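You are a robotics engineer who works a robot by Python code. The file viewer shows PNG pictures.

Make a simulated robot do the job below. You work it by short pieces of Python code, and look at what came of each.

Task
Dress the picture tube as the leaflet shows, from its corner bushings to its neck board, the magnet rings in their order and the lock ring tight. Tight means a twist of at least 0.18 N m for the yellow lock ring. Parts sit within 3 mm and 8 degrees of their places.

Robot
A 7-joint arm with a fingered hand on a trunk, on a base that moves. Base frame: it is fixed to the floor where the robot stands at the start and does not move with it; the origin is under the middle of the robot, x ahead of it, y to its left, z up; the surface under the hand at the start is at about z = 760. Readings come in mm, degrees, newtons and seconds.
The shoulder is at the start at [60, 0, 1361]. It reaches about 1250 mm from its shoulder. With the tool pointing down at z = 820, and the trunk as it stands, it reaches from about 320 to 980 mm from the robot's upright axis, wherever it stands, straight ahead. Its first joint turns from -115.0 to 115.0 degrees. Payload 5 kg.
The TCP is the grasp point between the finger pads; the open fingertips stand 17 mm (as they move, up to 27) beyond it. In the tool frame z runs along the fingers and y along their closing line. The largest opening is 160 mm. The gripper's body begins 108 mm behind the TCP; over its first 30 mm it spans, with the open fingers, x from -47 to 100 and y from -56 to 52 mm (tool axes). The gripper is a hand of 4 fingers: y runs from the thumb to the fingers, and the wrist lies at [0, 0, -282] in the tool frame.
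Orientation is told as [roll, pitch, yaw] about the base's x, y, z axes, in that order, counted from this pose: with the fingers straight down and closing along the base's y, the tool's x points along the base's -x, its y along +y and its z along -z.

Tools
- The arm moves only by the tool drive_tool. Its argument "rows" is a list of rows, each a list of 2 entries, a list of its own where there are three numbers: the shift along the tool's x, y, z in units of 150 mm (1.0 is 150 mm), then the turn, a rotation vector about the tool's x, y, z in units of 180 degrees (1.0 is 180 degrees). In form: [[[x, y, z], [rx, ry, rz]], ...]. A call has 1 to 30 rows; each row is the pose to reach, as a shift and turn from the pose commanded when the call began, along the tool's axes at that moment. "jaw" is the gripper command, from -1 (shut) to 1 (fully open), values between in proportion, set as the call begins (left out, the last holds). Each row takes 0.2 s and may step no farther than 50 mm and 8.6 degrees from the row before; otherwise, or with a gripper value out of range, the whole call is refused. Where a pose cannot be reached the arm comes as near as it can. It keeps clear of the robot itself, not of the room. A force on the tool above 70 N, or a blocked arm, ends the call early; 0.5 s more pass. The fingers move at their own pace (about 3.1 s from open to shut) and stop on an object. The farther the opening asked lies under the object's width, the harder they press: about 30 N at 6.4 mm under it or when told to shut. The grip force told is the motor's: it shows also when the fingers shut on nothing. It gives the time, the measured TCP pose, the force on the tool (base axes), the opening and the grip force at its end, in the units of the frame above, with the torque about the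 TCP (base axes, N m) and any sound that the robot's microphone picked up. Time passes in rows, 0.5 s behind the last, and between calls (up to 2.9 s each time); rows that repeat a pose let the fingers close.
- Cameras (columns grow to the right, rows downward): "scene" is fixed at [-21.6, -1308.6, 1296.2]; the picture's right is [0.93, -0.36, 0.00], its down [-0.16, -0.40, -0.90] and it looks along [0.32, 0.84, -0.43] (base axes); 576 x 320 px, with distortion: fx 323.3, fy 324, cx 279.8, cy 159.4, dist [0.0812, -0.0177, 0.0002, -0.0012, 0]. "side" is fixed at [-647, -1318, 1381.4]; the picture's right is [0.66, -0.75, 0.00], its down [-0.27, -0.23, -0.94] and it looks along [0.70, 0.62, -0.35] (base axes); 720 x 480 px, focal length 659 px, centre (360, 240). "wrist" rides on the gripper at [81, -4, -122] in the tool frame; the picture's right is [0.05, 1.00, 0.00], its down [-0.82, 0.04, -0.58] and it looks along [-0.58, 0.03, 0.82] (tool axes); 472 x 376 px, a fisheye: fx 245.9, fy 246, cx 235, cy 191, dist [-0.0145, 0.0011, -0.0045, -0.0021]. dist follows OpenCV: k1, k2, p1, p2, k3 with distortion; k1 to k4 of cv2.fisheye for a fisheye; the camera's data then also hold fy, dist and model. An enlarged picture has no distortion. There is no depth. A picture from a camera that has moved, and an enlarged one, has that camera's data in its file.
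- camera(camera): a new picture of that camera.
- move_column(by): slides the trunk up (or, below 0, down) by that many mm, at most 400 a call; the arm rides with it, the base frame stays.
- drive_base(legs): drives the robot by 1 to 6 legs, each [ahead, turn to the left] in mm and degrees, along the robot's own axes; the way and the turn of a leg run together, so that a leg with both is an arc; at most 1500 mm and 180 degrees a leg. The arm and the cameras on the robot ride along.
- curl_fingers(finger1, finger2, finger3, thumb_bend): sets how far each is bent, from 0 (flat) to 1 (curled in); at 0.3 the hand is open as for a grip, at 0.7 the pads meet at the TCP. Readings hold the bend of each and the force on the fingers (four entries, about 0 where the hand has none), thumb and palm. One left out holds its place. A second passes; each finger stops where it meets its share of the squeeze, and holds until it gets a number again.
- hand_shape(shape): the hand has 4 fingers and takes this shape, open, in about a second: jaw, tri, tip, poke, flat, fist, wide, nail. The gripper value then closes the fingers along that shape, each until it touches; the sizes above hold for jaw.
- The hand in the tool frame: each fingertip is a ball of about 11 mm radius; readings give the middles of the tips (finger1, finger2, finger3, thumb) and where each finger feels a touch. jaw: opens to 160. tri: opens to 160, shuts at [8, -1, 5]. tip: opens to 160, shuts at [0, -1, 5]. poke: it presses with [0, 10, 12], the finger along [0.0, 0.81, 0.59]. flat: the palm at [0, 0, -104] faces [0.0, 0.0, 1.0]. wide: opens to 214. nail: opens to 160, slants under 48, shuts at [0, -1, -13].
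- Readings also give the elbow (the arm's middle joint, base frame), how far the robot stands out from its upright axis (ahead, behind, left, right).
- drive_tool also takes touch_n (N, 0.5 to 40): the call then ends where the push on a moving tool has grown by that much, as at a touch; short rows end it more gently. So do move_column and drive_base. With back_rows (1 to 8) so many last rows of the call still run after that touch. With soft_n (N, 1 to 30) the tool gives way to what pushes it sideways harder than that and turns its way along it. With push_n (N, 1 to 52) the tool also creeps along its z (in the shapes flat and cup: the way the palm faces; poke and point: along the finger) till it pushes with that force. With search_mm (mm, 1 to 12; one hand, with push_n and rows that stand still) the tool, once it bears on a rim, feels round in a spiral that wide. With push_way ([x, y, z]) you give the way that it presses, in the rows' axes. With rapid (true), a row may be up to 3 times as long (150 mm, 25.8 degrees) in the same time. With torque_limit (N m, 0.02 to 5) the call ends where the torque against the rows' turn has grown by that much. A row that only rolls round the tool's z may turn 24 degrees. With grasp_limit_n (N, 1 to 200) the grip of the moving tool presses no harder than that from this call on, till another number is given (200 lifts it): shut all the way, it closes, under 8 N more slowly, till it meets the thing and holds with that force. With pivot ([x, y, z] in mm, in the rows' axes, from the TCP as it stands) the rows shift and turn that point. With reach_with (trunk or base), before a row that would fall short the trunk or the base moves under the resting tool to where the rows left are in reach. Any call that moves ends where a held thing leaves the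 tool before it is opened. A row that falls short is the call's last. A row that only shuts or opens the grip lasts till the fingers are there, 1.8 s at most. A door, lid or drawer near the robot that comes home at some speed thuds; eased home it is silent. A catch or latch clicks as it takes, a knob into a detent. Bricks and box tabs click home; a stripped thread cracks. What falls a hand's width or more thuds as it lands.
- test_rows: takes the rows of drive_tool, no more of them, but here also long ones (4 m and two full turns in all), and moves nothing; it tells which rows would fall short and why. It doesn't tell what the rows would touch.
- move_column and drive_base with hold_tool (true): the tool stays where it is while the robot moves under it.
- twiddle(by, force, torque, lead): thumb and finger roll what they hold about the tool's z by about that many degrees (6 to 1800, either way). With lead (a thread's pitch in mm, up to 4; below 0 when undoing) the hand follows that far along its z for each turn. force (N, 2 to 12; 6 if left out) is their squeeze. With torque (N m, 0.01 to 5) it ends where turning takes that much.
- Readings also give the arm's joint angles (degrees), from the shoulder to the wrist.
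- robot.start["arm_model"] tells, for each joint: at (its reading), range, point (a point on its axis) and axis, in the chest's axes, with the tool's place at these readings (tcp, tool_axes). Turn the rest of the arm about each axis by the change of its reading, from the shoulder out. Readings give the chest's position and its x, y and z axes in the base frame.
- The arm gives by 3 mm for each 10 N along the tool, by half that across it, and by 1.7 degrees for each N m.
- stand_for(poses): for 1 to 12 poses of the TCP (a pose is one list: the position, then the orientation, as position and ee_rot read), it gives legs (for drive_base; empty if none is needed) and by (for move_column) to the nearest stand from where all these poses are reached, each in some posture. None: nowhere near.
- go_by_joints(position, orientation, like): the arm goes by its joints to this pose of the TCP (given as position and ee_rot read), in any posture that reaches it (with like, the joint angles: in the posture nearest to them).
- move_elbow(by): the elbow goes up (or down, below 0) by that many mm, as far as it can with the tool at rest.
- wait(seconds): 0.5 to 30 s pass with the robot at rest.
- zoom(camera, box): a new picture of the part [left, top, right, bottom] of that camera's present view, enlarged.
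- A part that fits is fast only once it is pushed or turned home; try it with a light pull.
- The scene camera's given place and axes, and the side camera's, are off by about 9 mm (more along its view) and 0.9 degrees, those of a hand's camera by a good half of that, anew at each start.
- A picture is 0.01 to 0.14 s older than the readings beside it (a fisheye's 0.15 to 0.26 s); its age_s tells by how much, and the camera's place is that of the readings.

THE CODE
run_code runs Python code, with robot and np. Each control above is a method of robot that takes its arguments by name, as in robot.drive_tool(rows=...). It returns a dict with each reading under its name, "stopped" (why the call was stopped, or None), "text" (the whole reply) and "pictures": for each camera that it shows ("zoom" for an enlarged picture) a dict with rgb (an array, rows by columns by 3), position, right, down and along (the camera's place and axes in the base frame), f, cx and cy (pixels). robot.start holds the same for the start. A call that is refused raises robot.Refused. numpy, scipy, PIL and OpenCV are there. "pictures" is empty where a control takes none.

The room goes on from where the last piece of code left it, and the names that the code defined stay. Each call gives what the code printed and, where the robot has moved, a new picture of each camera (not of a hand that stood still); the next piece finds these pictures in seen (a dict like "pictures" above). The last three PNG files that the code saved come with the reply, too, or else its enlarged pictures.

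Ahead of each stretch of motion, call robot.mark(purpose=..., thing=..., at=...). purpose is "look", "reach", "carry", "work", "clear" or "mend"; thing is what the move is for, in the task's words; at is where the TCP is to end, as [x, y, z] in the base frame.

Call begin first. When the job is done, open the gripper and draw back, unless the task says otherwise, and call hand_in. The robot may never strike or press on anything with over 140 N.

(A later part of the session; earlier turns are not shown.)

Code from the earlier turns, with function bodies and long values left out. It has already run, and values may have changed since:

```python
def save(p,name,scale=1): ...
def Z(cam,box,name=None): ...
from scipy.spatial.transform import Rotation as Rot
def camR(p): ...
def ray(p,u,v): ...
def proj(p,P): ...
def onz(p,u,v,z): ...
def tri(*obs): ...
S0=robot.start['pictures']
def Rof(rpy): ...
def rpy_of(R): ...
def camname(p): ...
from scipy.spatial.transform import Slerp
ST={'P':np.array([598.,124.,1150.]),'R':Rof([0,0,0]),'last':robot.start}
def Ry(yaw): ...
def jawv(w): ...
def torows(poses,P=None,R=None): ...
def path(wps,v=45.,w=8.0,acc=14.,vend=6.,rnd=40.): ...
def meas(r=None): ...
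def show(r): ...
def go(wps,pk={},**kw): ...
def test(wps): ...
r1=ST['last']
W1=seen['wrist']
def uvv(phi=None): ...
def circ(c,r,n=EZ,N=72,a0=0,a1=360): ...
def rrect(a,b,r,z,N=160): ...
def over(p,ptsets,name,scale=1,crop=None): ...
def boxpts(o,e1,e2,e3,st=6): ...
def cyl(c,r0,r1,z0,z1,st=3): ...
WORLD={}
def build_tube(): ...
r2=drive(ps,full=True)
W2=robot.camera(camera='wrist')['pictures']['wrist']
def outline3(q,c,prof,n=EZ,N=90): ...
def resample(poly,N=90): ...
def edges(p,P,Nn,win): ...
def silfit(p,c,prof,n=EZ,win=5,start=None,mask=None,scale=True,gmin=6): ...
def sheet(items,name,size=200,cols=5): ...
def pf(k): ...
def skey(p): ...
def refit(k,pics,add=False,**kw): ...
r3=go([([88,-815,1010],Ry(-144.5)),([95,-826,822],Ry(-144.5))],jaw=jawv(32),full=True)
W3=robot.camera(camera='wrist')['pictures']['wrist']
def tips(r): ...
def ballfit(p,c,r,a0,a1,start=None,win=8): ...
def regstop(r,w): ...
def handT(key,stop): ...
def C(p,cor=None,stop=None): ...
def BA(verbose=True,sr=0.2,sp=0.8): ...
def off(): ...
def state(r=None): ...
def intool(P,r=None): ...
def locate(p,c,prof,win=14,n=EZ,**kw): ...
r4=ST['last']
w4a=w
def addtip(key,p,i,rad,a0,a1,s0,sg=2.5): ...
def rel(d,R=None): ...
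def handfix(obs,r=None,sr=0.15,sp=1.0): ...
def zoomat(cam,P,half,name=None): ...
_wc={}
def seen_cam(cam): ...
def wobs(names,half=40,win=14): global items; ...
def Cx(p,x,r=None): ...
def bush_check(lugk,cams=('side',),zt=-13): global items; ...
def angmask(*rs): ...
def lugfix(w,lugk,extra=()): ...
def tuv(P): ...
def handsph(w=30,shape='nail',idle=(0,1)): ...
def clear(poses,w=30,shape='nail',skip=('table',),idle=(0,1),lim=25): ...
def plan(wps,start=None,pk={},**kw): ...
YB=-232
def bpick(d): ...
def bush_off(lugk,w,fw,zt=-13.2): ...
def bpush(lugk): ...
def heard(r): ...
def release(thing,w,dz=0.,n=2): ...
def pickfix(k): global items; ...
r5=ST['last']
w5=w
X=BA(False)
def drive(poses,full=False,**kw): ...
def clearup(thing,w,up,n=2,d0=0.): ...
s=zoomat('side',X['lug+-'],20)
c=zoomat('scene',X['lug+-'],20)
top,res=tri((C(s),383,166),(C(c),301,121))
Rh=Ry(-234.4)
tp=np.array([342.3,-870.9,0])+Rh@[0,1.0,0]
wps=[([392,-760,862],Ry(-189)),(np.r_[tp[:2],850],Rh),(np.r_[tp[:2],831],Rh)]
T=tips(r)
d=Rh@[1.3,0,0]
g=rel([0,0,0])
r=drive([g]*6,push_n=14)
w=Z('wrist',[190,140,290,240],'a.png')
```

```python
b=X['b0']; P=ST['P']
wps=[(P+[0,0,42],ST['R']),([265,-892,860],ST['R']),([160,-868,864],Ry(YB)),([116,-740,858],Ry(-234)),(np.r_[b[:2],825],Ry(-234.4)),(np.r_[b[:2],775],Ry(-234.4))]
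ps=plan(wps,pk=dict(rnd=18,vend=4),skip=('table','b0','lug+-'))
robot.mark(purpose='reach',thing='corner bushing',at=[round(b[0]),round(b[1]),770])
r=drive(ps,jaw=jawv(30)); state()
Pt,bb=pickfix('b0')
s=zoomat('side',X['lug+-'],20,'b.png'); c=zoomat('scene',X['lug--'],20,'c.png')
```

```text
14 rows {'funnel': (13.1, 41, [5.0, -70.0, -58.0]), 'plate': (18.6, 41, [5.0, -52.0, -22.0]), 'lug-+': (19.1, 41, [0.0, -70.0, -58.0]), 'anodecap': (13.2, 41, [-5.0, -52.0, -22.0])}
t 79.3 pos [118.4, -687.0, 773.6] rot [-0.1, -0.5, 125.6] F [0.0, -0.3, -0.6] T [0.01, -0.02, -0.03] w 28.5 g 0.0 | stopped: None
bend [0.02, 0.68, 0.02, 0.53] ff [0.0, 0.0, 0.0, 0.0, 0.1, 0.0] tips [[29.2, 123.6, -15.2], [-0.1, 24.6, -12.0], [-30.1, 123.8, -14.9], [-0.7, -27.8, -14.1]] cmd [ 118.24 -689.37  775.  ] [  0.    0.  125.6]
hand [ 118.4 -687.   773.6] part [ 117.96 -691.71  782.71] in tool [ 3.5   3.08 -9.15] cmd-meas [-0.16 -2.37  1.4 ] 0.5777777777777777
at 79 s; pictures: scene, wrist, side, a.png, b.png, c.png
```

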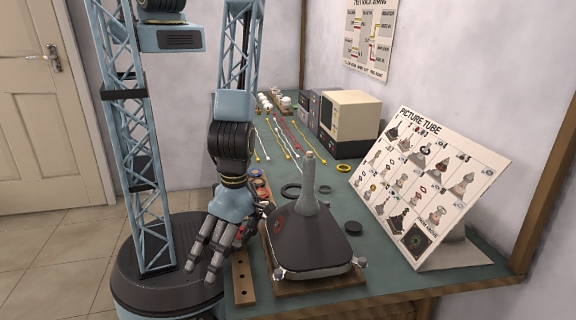

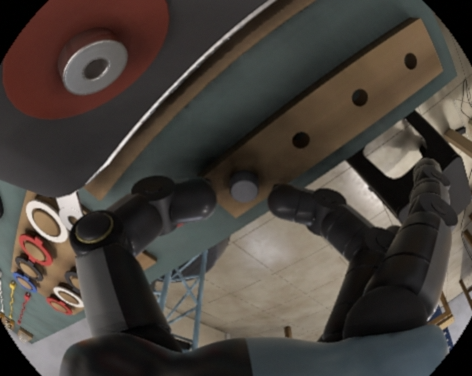

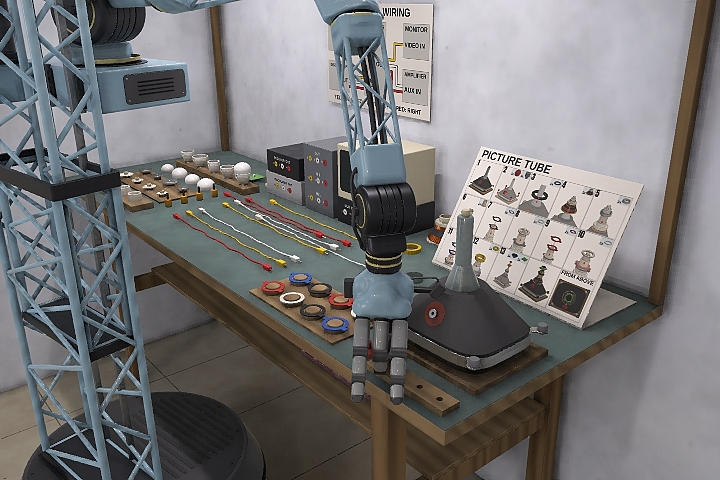

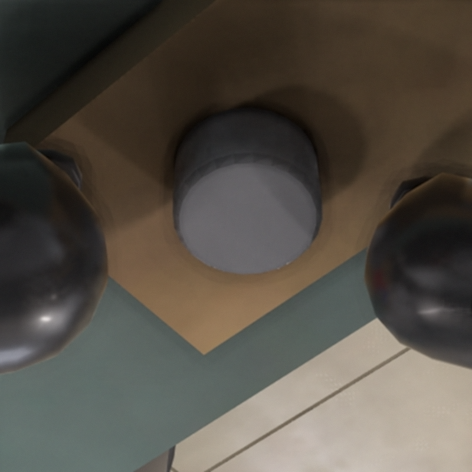

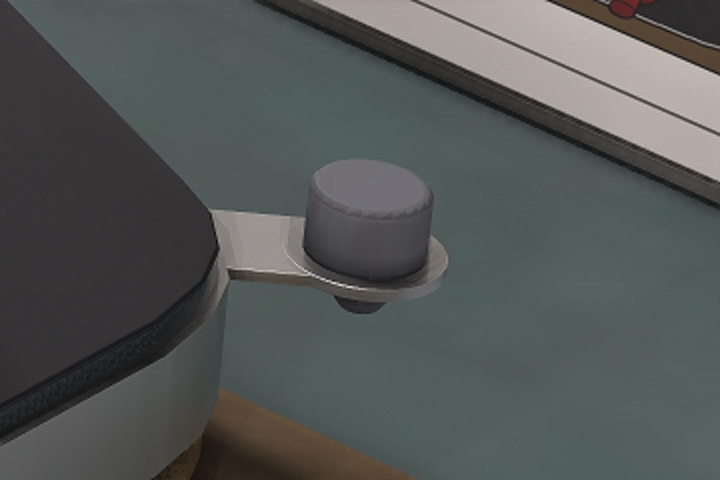

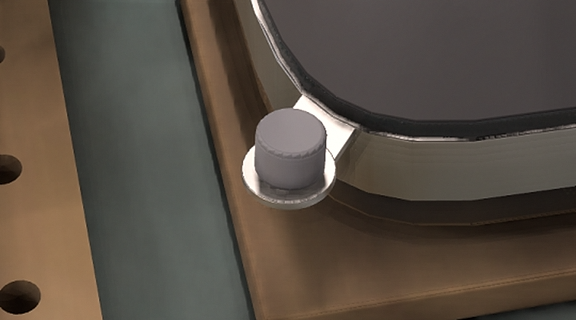

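```python
def orth(R): U_,_,Vt=np.linalg.svd(R); return U_@Vt
Ms=[];ts=[]
for r_,w_ in ((robot.start,S0['wrist']),(r1,W1),(r2,W2),(r3,W3),(r4,w4a),(r5,w5)):
    P_,R_=meas(r_); Ms.append(orth(camR(w_))@R_); ts.append(R_.T@(w_['position']-P_))
print(np.array(ts)); print([np.degrees(Rot.from_matrix(M@Ms[0].T).as_rotvec()).round(2) for M in Ms])
MC=Ms[0].copy(); MT=ts[0].copy()
def handpose(p):
    R=orth(camR(p)).T@MC; return p['position']-R@MT,R
def sync(p=None):
    p=p or robot.camera(camera='wrist')['pictures']['wrist']; P,R=handpose(p)
    r=dict(ST['last']); r['position']=P.round(2).tolist(); r['ee_rot']=rpy_of(R).round(3).tolist(); ST['last']=r; _wc['p']=p; _wc['t']=r['time_s']; return P,R
print(sync()[0],ST['last']['ee_rot']); Pt,bb=pickfix('b0')
w_btn2=zoomat('wrist',X['button'],62,'b.png'); r_btn2=ST['last']
```

```text
[[  79.99   -4.31 -119.03]
 [  82.5    -5.97 -121.03]
 [  80.8    -5.25 -118.46]
 [  80.92   -3.89 -120.53]
 [  80.04   -3.17 -120.23]
 [  80.1    -4.14 -118.32]]
[array([0., 0., 0.]), array([ 0.08, -0.03,  0.14]), array([ 0.1 , -0.02,  0.03]), array([-0.05,  0.07,  0.05]), array([-0.06,  0.14, -0.01]), array([0.15, 0.05, 0.18])]
[ 117.24 -688.6   774.51] [-0.209, -0.539, 125.598]
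hand [ 117.24 -688.6   774.51] part [ 117.98 -691.74  782.71] in tool [ 2.91  1.19 -8.23] cmd-meas [ 1.   -0.77  0.49] 0.5777777777777777
at 79 s; pictures: a.png, b.png
```

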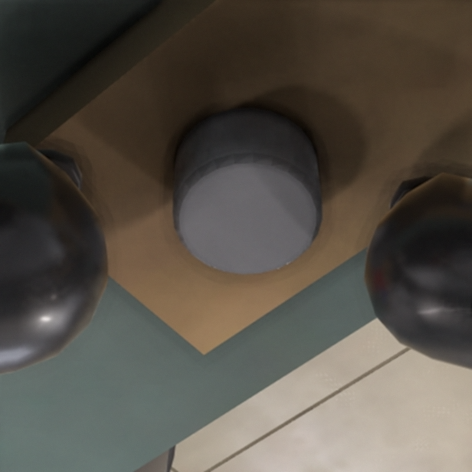

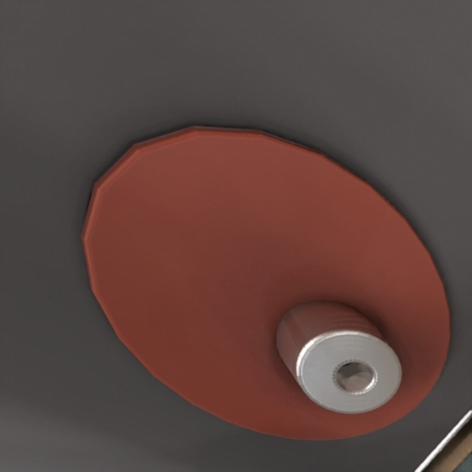

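```python
MT=np.mean(ts,0); MC=Rot.from_matrix(np.array(Ms)).mean().as_matrix()
R=ST['R']; d=R@[3.3,1.8,0]
r=go([rel(d+[0,0,-1]),rel(d+[0,0,-6.5])],pk=dict(v=2.5,acc=2,vend=2,rnd=1),touch_n=2.5)
sync(); Pt,bb=pickfix('b0'); o=intool(bb); o=np.array([o[0],o[1]+1,0]); d=R@o*0.8 if np.linalg.norm(o)>0.7 else np.zeros(3)
g=rel(d); r=drive([g]*4,jaw=-1,grasp_limit_n=6,push_n=3); state()
w=Z('wrist',[190,150,290,250],'b.png')
lug=X['lug-+']; P=ST['P']; Rh=Ry(-234.4)
wps=[(P+[0,0,35],ST['R']),([130,-675,850],ST['R']),(np.r_[lug[:2]-[3,3],850],Rh),(np.r_[lug[:2],824.5],Rh)]
ps=plan(wps,pk=dict(rnd=12,vend=3,acc=5,v=35),skip=('table','b0','lug-+'),w=15,lim=30)
```

```text
t 81.0 pos [118.9, -691.6, 769.9] rot [-0.1, -0.4, 125.6] F [0.2, 0.6, 0.6] T [-0.02, -0.01, 0.02] w 29.1 g 0.0 | stopped: stopped in row 5: the force on the tool changed by as much as was asked; the commanded pose now lies on the row's line, as far along as the tool got
hand [ 118.29 -693.29  771.23] part [ 117.   -689.63  782.71] in tool [ -3.81  -1.09 -11.45] cmd-meas [ 0.61  1.69 -1.33] 0.5444444444444445
t 82.3 pos [117.4, -688.6, 769.9] rot [-0.1, -0.5, 125.6] F [0.0, 0.6, 1.2] T [0.03, -0.01, 0.03] w 16.1 g 6.0 | stopped: None
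['mean force: [0.25, -0.09, 2.35]']
bend [0.06, 0.72, 0.07, 0.56] ff [0.0, 3.2, 0.0, 0.0, 4.1, 0.0] tips [[30.2, 120.2, -10.9], [0.0, 15.8, -13.3], [-30.1, 119.2, -10.1], [-0.2, -21.5, -14.1]] cmd [ 117.4 -688.6  769.4] [  0.    0.  125.6]
12 rows {'funnel': (15.7, 0, [5.0, -66.0, -58.0]), 'neck': (22.2, 17, [86.0, -4.0, -127.0]), 'plate': (22.5, 0, [5.0, -44.0, -22.0]), 'anodecap': (13.9, 0, [-5.0, -44.0, -22.0])}
at 82 s; pictures: scene, wrist, side, a.png, b.png
```

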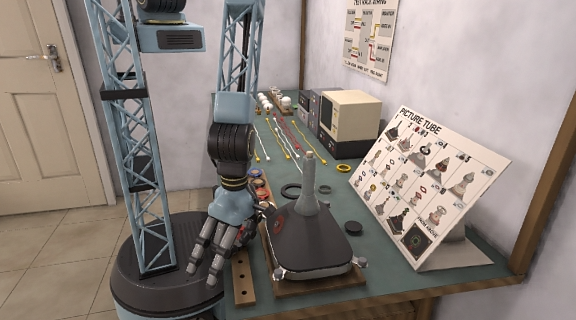

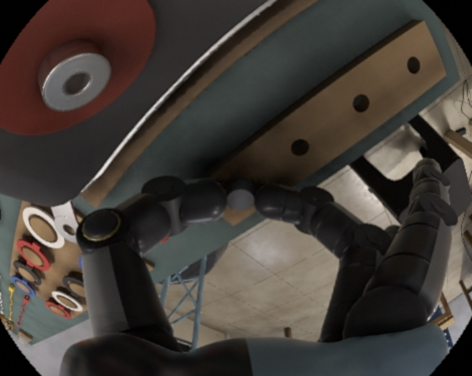

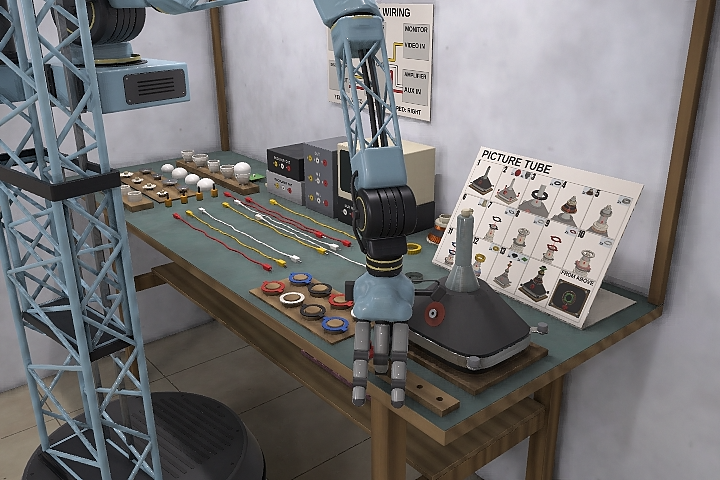

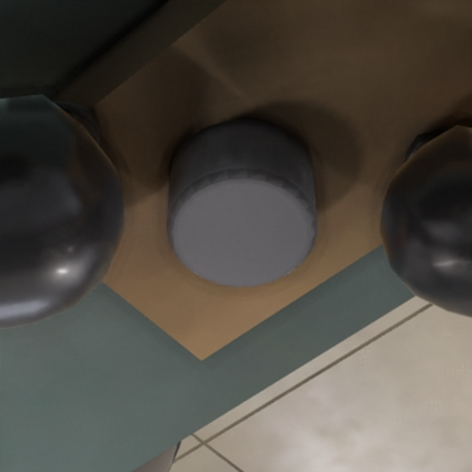

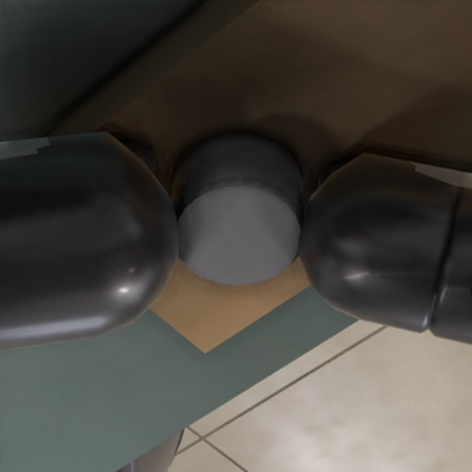

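```python
import re
LOG=[]
def drive(poses,full=False,**kw):
    assert len(poses)<=30,len(poses)
    P0_,R0_=ST['P'],ST['R']
    r=robot.drive_tool(rows=torows(poses),**kw); ST['last']=r; Pm,Rm=meas(r); F=np.array(r['ft_force']); st=r['stopped']
    if st and 'row\'s line' in st:
        i=int(re.search(r'row (\d+)',st).group(1))-1; a=(P0_,R0_) if i==0 else poses[i-1]; b=poses[i]; d=b[0]-a[0]; L_=np.linalg.norm(d)
        if L_>0.3: t=(Pm-a[0])@d/L_**2; ST['P']=a[0]+d*t; ST['R']=Slerp([0,1],Rot.from_matrix([a[1],b[1]]))(np.clip(t,0,1)).as_matrix()
        else: ST['P'],ST['R']=Pm,Rm
    elif st or 'soft_n' in kw or 'search_mm' in kw: ST['P'],ST['R']=Pm,Rm
    else: ST['P'],ST['R']=poses[-1][0].copy(),poses[-1][1].copy()
    if 'push_n' in kw:
        z=ST['R'][:,2] if 'push_way' not in kw else R0_@np.array(kw['push_way'],float)
        ST['P']=ST['P']+z*((Pm-ST['P'])@z)-z*(F@z)*0.42
    LOG.append((r['time_s'],ST['P'].copy(),Pm-ST['P'],F))
    if full: print(r['text'])
    else:
        show(r); h=heard(r)
        if h: print(h)
    print('   meas-cmd',Pm-ST['P'])
    return r
robot.mark(purpose='carry',thing='corner bushing',at=[200,-619,808]); del WORLD['b0']
r=drive(ps); state(); sync()
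w,fw,pics=bush_check('lug-+'); d=bush_off('lug-+',w,fw,zt=-13); save(w,'b.png'); save(pics[1],'c.png'); print(meas()[0])
```

```text
t 85.2 pos [198.4, -621.5, 826.0] rot [-0.1, -0.5, 125.6] F [0.2, -0.2, -1.0] T [0.03, 0.0, -0.01] w 14.0 g 5.7 | stopped: None
   meas-cmd [-1.37 -2.27  1.5 ]
bend [0.27, 0.72, 0.24, 0.57] ff [0.1, 4.7, 0.0, 0.0, 4.5, 0.1] tips [[30.0, 94.9, 4.0], [0.4, 16.7, -12.2], [-30.5, 97.9, 4.2], [0.3, -20.2, -14.1]] cmd [ 199.77 -619.23  824.5 ] [  0.    0.  125.6]
lug [ 199.56 -620.7   810.95] bush [ 198.93 -620.34  838.88] bush in tool [  0.23  -1.01 -13.  ] dr -0.0795496212940715 0.40058083780723996 offset tool [ 0.89 -0.28 27.93]
[ 197.92 -620.65  825.88]
at 85 s; pictures: scene, wrist, side, a.png, b.png, c.png
```

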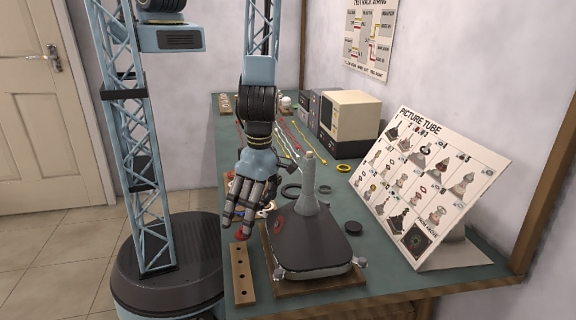

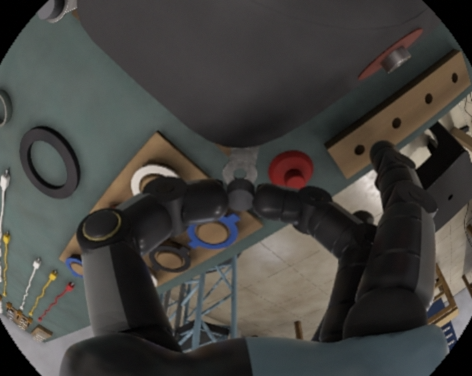

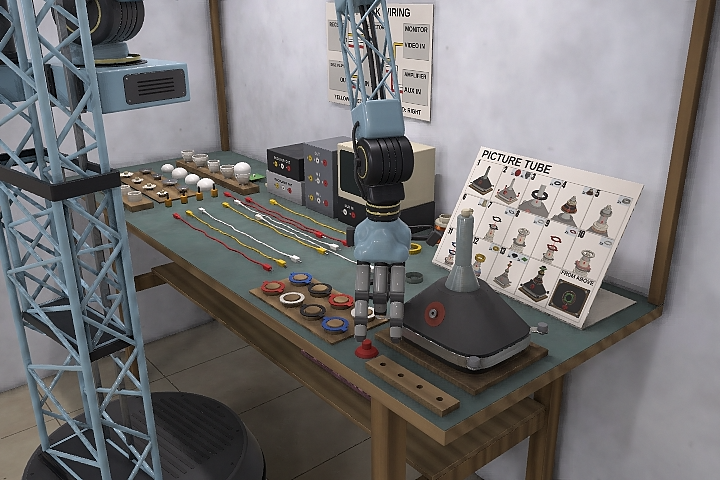

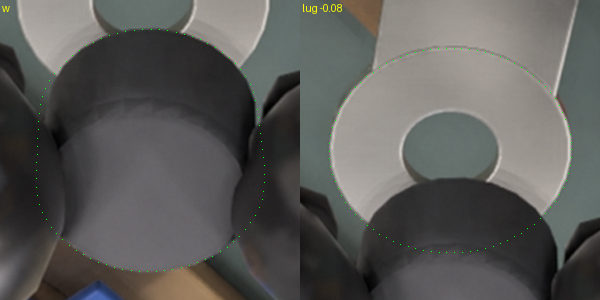

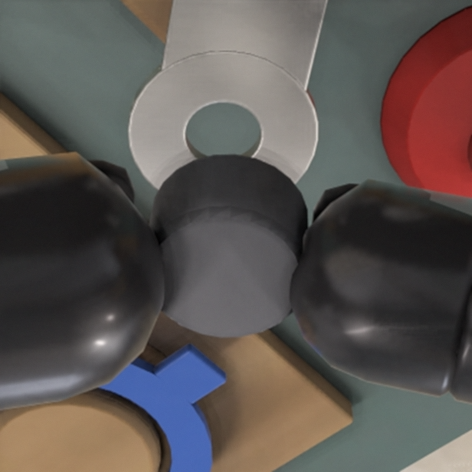

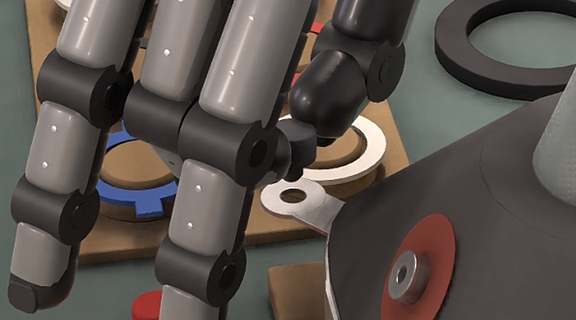

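```python
w_btn3=zoomat('wrist',X['button'],45); w_cap3=zoomat('wrist',X['anodecap'],35); r_btn3=ST['last']
r=go([rel([0,-0.3,-18])],pk=dict(v=3.5,acc=2,vend=2),touch_n=3.0); state(); sync()
w,fw,pics=bush_check('lug-+'); d2=bush_off('lug-+',w,fw,zt=-13); save(w,'b.png'); save(zoomat('scene',X['lug-+']+[0,0,8],14),'c.png')
```

```text
t 86.5 pos [198.6, -620.0, 821.5] rot [-0.1, -0.4, 125.6] F [-0.1, 0.3, 1.6] T [-0.01, -0.01, 0.01] w 13.0 g 5.7 | stopped: stopped in row 4: the force on the tool changed by as much as was asked; the commanded pose now lies on the row's line, as far along as the tool got
   meas-cmd [-1.17 -0.72  0.01]
bend [0.27, 0.73, 0.24, 0.57] ff [0.1, 3.2, 0.0, 0.0, 4.4, 0.1] tips [[30.0, 94.9, 4.0], [0.0, 14.0, -13.4], [-30.5, 97.9, 4.2], [0.4, -19.7, -14.0]] cmd [ 199.77 -619.28  821.49] [  0.    0.  125.6]
lug [ 198.15 -618.39  810.95] bush [ 198.86 -621.24  835.34] bush in tool [  1.01   0.17 -13.01] dr 0.039637219217212784 -0.30677871008492924 offset tool [-2.5  -1.03 24.42]
at 87 s; pictures: scene, wrist, side, a.png, b.png, c.png
```

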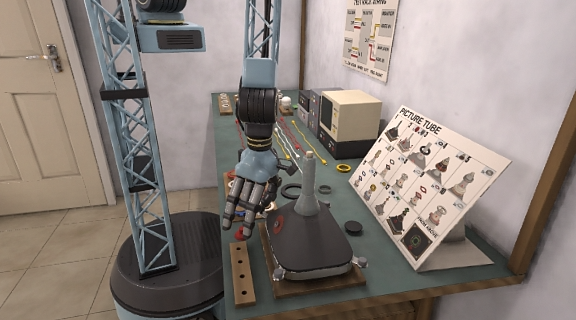

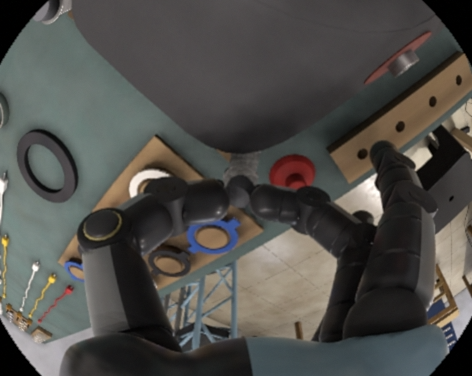

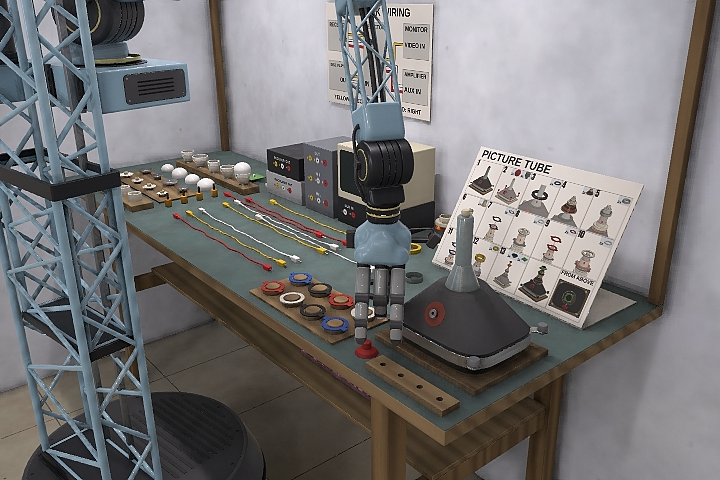

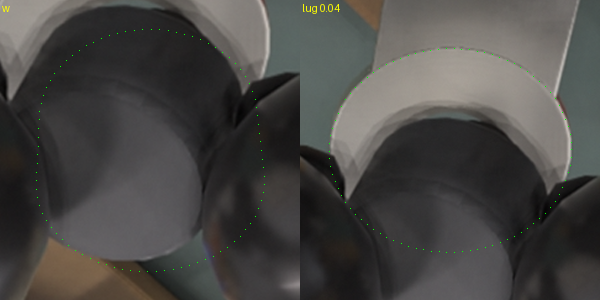

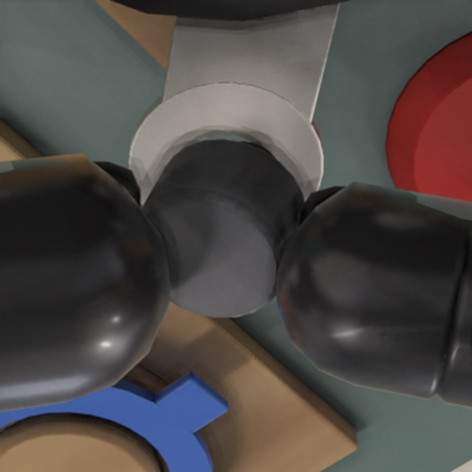

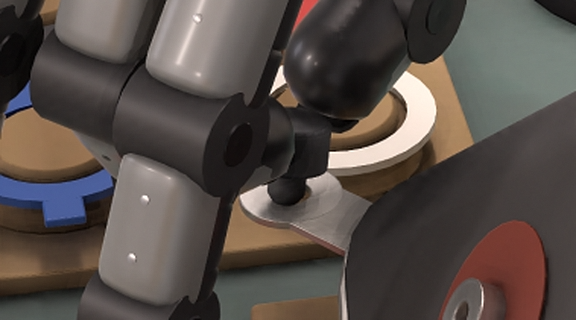

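```python
print(ST['last']['text'])
c=zoomat('scene',X['lug-+']+[0,0,10],9); s=zoomat('side',X['lug-+']+[0,0,10],14)
L0=X['lug-+']
over(c,[circ(L0,12),circ(L0,5),np.array([L0+[0,0,k] for k in range(0,26,2)])],'a.png',1.6)
over(s,[circ(L0,12),circ(L0,5),np.array([L0+[0,0,k] for k in range(0,26,2)])],'b.png',1.2)
w=Z('wrist',[205,145,275,215]); over(w,[circ(L0,12),circ(L0,5),np.array([L0+[0,0,k] for k in range(0,26,2)])],'c.png',1.6)
```

```text
time_s: 86.5
position: [198.6, -620.0, 821.5]
ee_rot: [-0.1, -0.4, 125.6]
ft_force: [-0.1, 0.3, 1.6]
torque: [-0.01, -0.01, 0.01]
grip_width: 13.0
grip_force: 5.7
shape: nail
bend: [0.27, 0.73, 0.24, 0.57]
finger forces: [0.1, 3.2, 0.0, 0.0, 4.4, 0.1]
fingertips: [[30.0, 94.9, 4.0], [0.0, 14.0, -13.4], [-30.5, 97.9, 4.2], [0.4, -19.7, -14.0]]
touch: [-, [0.5, 7.2, -3.1], -, [-0.2, -10.8, -4.2]]
joint angles: [61.5, 65.7, -20.2, 100.3, 50.5, 24.0, 26.2]
elbow: [270.5, -420.1, 1514.0]
joints allow a turn about the tool's z of: [160.0, -290.0]
trunk travel left (down, up): [-701.0, 289.0]
robot x, y, heading: [0.6, 0.8, -0.1]
stands out: [355.0, 310.0, 350.0, 716.0]
chest position: [0.9, -0.7, 1346.1]
chest axes: [[1.0, 0.0, -0.0001], [0.0, 1.0, 0.0002], [0.0001, -0.0002, 1.0]]
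stopped in row 4: the force on the tool changed by as much as was asked; the commanded pose now lies on the row's line, as far along as the tool got
at 87 s; pictures: a.png, b.png, c.png
```

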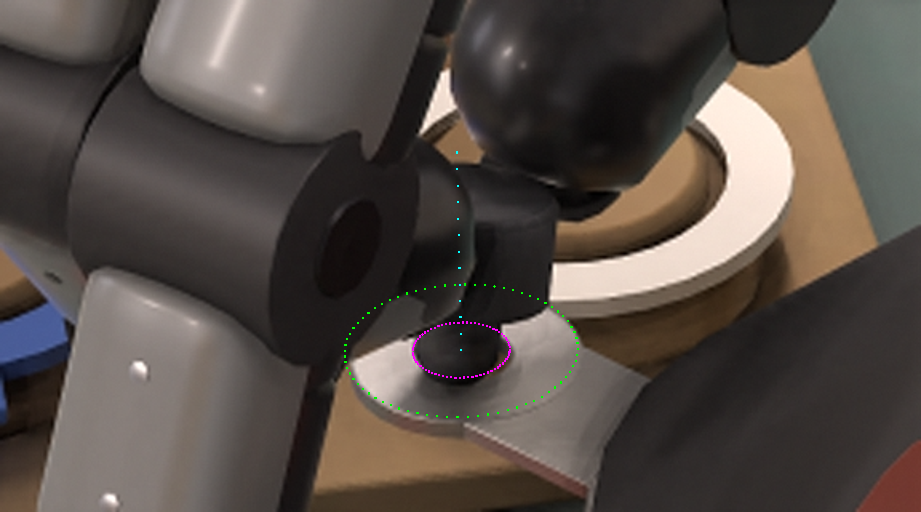

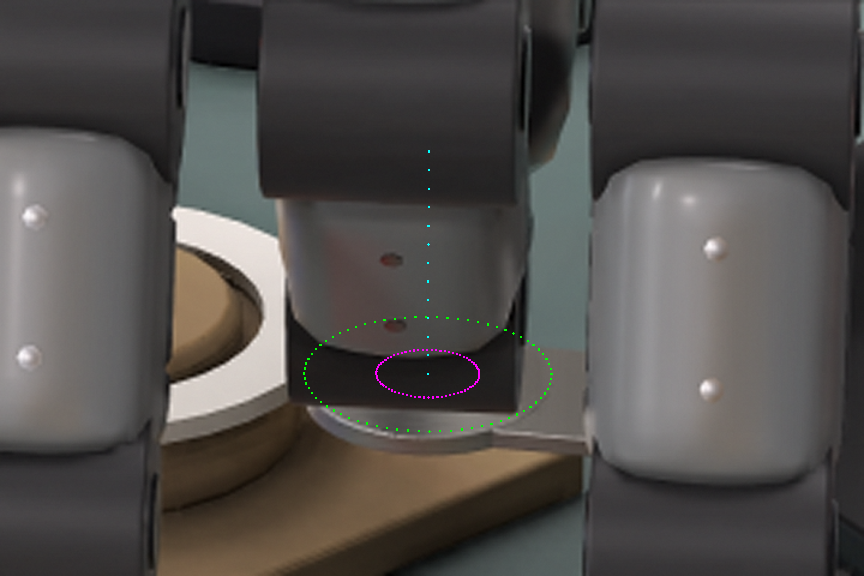

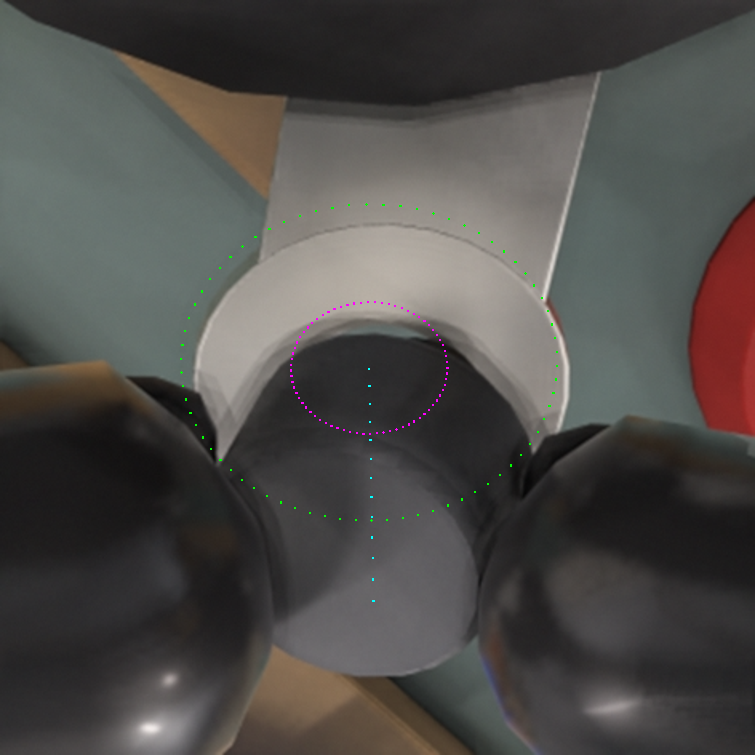

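```python
robot.mark(purpose='mend',thing='corner bushing',at=[200,-619,812])
R=ST['R']; d=R@[-1.0,-2.2,0]
r=go([rel(d+[0,0,0.3]),rel(d+[0,0,-6])],pk=dict(v=1.5,acc=1.5,vend=1.5,rnd=0.5),touch_n=3.0,full=True); sync()
c=zoomat('scene',X['lug-+']+[0,0,10],9)
over(c,[circ(L0,12),circ(L0,5),np.array([L0+[0,0,k] for k in range(0,26,2)])],'a.png',1.6)
w=Z('wrist',[205,145,275,215]); over(w,[circ(L0,12),circ(L0,5),np.array([L0+[0,0,k] for k in range(0,26,2)])],'c.png',1.6)
```

```text
time_s: 88.0
position: [199.4, -618.4, 820.5]
ee_rot: [-0.1, -0.4, 125.6]
ft_force: [-0.1, 0.6, 1.7]
torque: [-0.03, 0.0, 0.02]
grip_width: 12.9
grip_force: 5.4
shape: nail
bend: [0.27, 0.73, 0.24, 0.57]
finger forces: [0.1, 3.8, 0.0, 0.1, 3.6, 0.1]
fingertips: [[30.0, 94.9, 4.0], [0.0, 14.0, -13.4], [-30.5, 97.9, 4.2], [0.4, -19.7, -14.0]]
touch: [-, [-0.6, 6.5, -4.9], -, [0.0, -11.2, -4.4]]
joint angles: [61.4, 65.8, -20.0, 100.4, 50.6, 23.8, 26.2]
elbow: [275.5, -420.1, 1513.8]
joints allow a turn about the tool's z of: [160.0, -290.0]
trunk travel left (down, up): [-701.0, 289.0]
robot x, y, heading: [0.6, 0.8, -0.1]
stands out: [356.0, 310.0, 350.0, 714.0]
chest position: [0.8, -0.7, 1346.0]
chest axes: [[1.0, 0.0, 0.0], [0.0, 1.0, 0.0002], [0.0, -0.0002, 1.0]]
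stopped in row 4: the force on the tool changed by as much as was asked; the commanded pose now lies on the row's line, as far along as the tool got
   meas-cmd [-1.58 -1.21  0.  ]
at 88 s; pictures: scene, wrist, side, a.png, c.png
```

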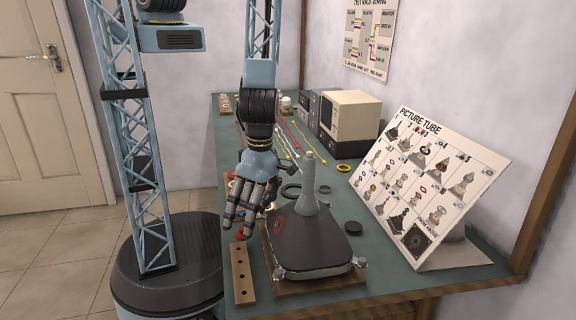

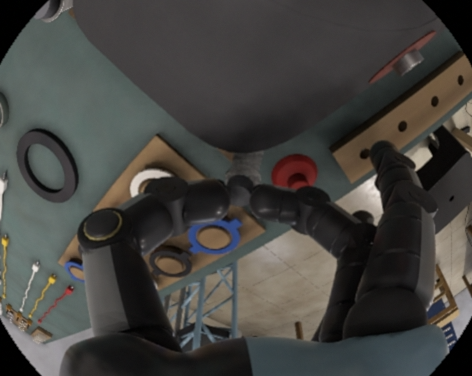

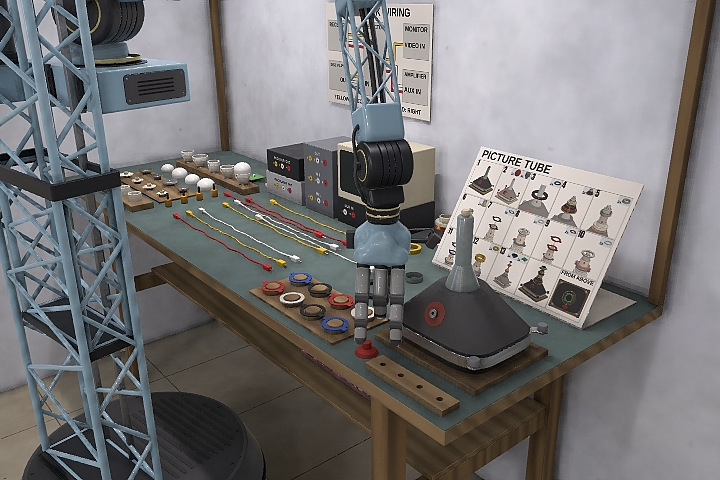

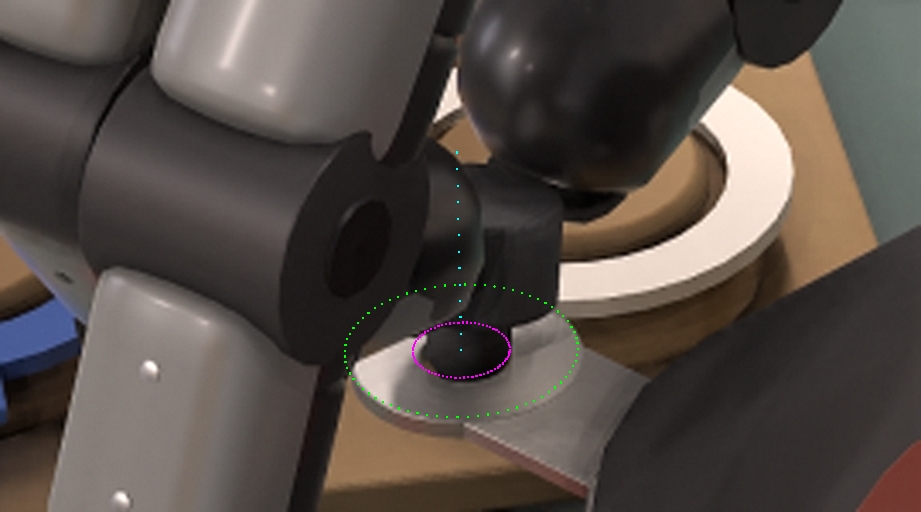

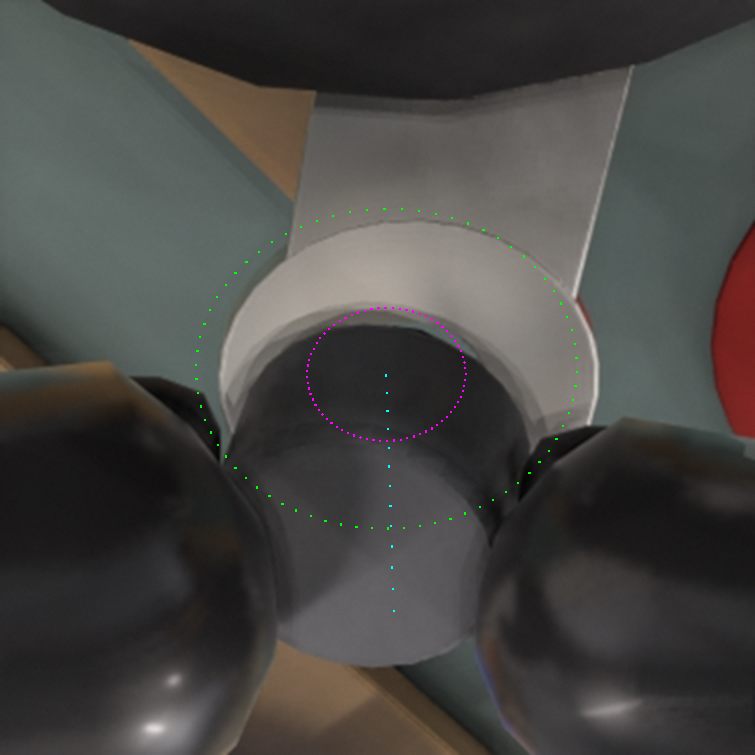

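```python
d=R@[-0.8,1.4,0]
r=go([rel(d+[0,0,0]),rel(d+[0,0,-7])],pk=dict(v=1.5,acc=1.5,vend=1.5,rnd=0.5),touch_n=3.0,full=True); sync()
c=zoomat('scene',X['lug-+']+[0,0,10],9)
over(c,[circ(L0,12),circ(L0,5),np.array([L0+[0,0,k] for k in range(0,26,2)])],'a.png',1.6)
w=Z('wrist',[205,145,275,215]); over(w,[circ(L0,12),circ(L0,5),np.array([L0+[0,0,k] for k in range(0,26,2)])],'c.png',1.6)
```

```text
time_s: 89.2
position: [199.3, -618.9, 820.0]
ee_rot: [-0.1, -0.5, 125.6]
ft_force: [0.7, 0.3, 1.2]
torque: [0.02, 0.01, 0.01]
grip_width: 12.9
grip_force: 5.6
shape: nail
bend: [0.27, 0.73, 0.24, 0.57]
finger forces: [0.0, 3.3, 0.0, 0.1, 3.8, 0.0]
fingertips: [[30.0, 94.9, 4.0], [0.0, 14.0, -13.4], [-30.5, 97.9, 4.2], [0.4, -19.7, -14.0]]
touch: [-, [0.2, 6.8, -5.5], -, [0.2, -10.8, -3.8]]
joint angles: [61.5, 65.9, -20.0, 100.3, 50.6, 23.8, 26.3]
elbow: [272.3, -424.2, 1513.0]
joints allow a turn about the tool's z of: [160.0, -290.0]
trunk travel left (down, up): [-701.0, 289.0]
robot x, y, heading: [0.6, 0.8, -0.1]
stands out: [355.0, 310.0, 350.0, 715.0]
chest position: [0.8, -0.7, 1346.0]
chest axes: [[1.0, 0.0, 0.0], [0.0, 1.0, 0.0002], [0.0, -0.0002, 1.0]]
stopped in row 3: the force on the tool changed by as much as was asked; the commanded pose now lies on the row's line, as far along as the tool got
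   meas-cmd [-0.08 -1.54  0.  ]
at 89 s; pictures: scene, wrist, side, a.png, c.png
```

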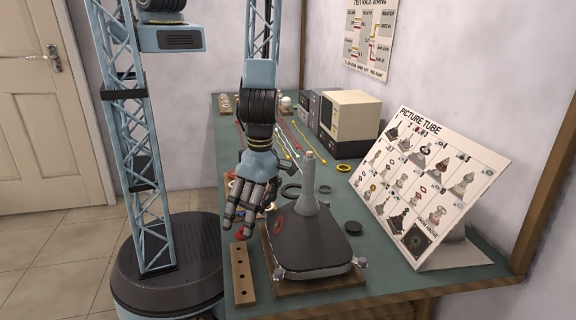

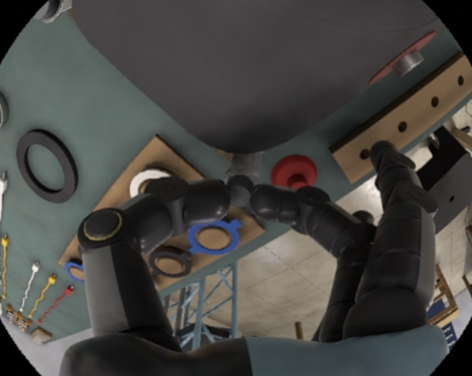

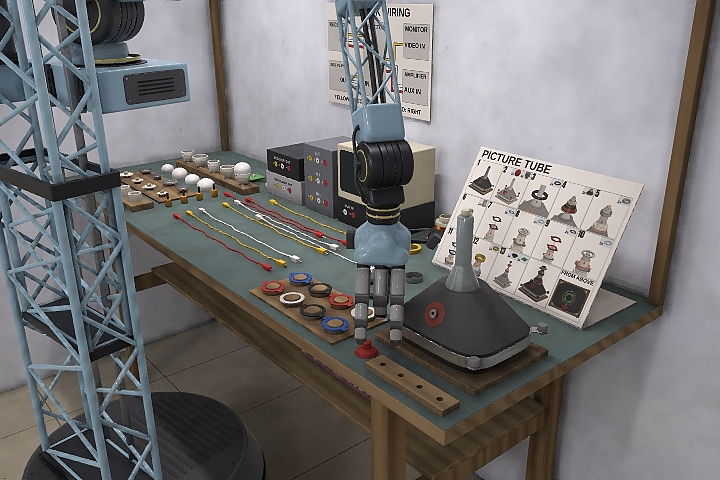

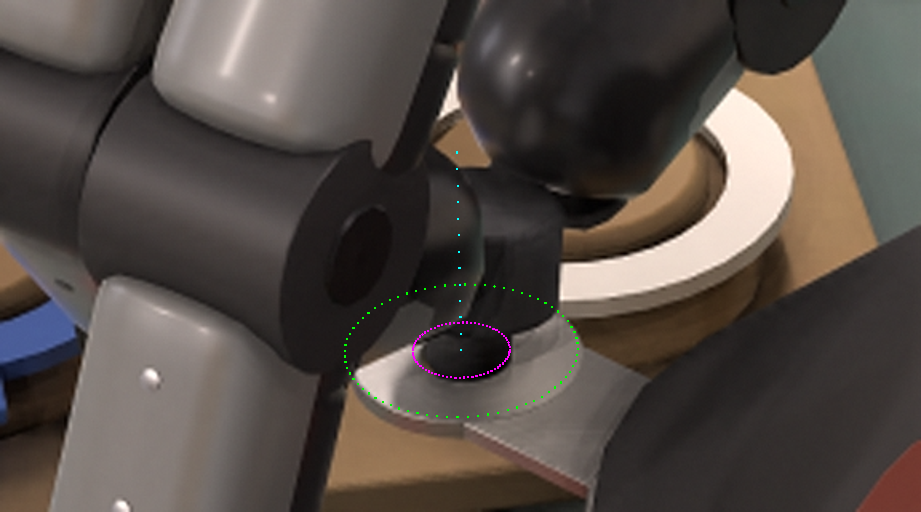

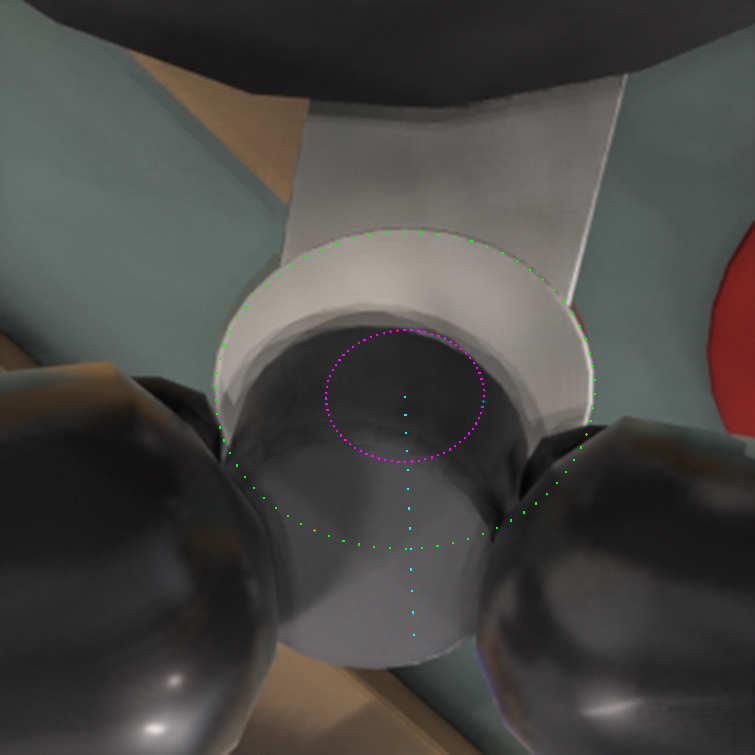

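```python
d=R@[-0.3,1.8,0]; g=rel(d)
r=drive([g]*6,push_n=5,full=True); sync()
def lugview():
    c=zoomat('scene',X['lug-+']+[0,0,10],9)
    over(c,[circ(L0,12),circ(L0,5),np.array([L0+[0,0,k] for k in range(0,26,2)])],'a.png',1.6)
    w=Z('wrist',[205,145,275,215]); save(w,'c.png',1.6)
lugview()
```

```text
time_s: 90.6
position: [198.2, -620.3, 817.5]
ee_rot: [-0.1, -0.4, 125.6]
ft_force: [0.8, 1.2, 4.6]
mean force: [0.44, 0.41, 2.55]
torque: [0.02, -0.01, 0.0]
grip_width: 11.1
grip_force: 5.8
shape: nail
bend: [0.27, 0.73, 0.26, 0.57]
finger forces: [0.0, 3.8, 0.0, 0.1, 4.4, 0.0]
fingertips: [[30.0, 94.9, 4.0], [0.0, 14.0, -13.4], [-30.3, 95.1, 5.5], [0.0, -18.9, -14.6]]
touch: [-, [0.0, 7.6, -4.8], -, [0.4, -11.5, -3.8]]
joint angles: [61.7, 66.1, -20.0, 100.1, 50.5, 23.8, 26.1]
elbow: [271.2, -422.5, 1513.1]
joints allow a turn about the tool's z of: [160.0, -290.0]
trunk travel left (down, up): [-701.0, 289.0]
robot x, y, heading: [0.6, 0.8, -0.1]
stands out: [354.0, 310.0, 350.0, 716.0]
chest position: [0.8, -0.6, 1346.1]
chest axes: [[1.0, -0.0001, 0.0], [0.0001, 1.0, 0.0001], [0.0, -0.0001, 1.0]]
   meas-cmd [ 0.46 -2.14  1.93]
at 91 s; pictures: scene, wrist, side, a.png, c.png
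```

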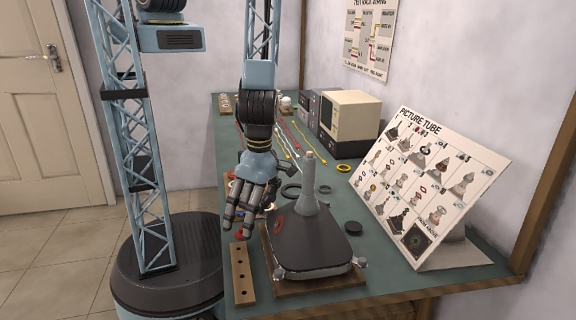

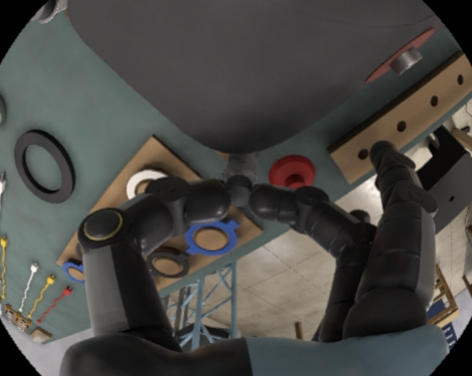

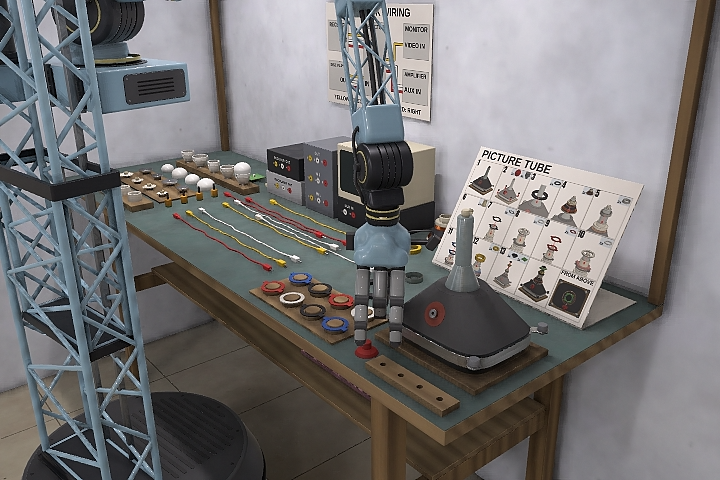

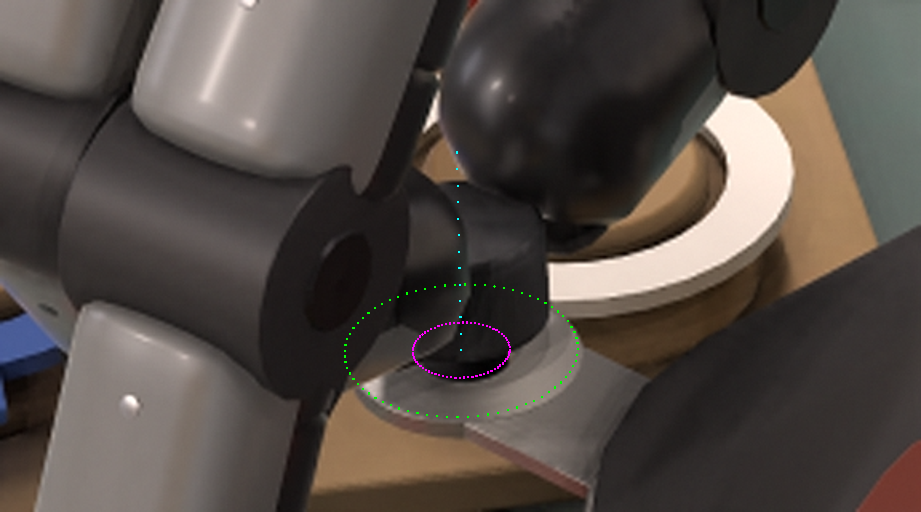

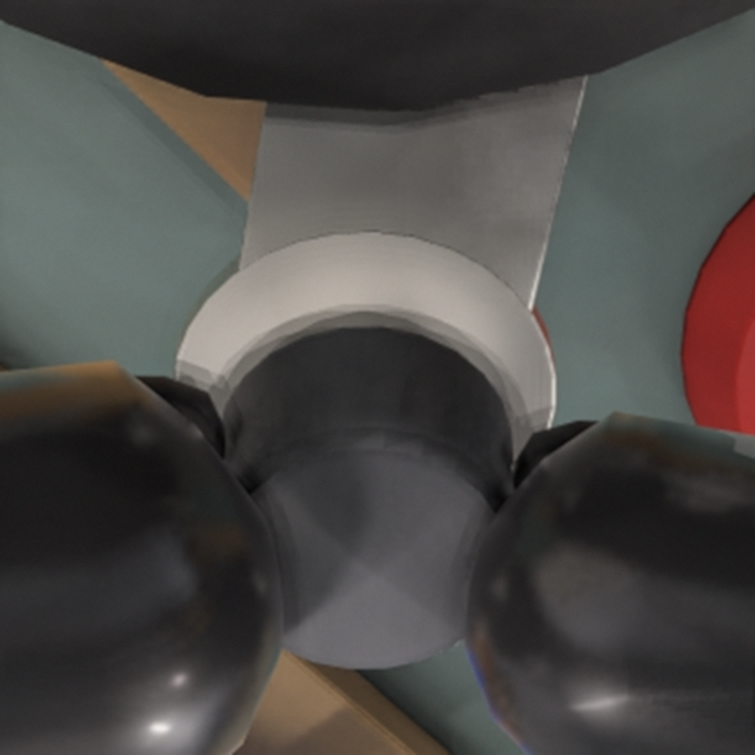

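```python
robot.mark(purpose='work',thing='corner bushing',at=[200,-619,811])
g=rel([0,0,0]); r=drive([g]*7,jaw=-1,grasp_limit_n=12,push_n=12); state(); lugview()
```

```text
t 92.2 pos [197.9, -619.6, 810.4] rot [-0.1, -0.4, 125.6] F [2.8, 1.6, 12.1] T [0.04, -0.04, 0.0] w 8.9 g 12.4 | stopped: None
['mean force: [1.16, 0.43, 5.67]', 'heard: snap']
   meas-cmd [ 0.16 -1.44  5.08]
bend [0.27, 0.73, 0.27, 0.58] ff [0.0, 11.5, 0.1, 0.1, 14.6, 0.0] tips [[30.5, 94.4, 5.1], [0.4, 13.1, -12.3], [-29.9, 95.4, 4.1], [0.0, -18.9, -14.6]] cmd [ 197.74 -618.16  805.32] [  0.    0.  125.6]
at 92 s; pictures: scene, wrist, side, a.png, c.png
```

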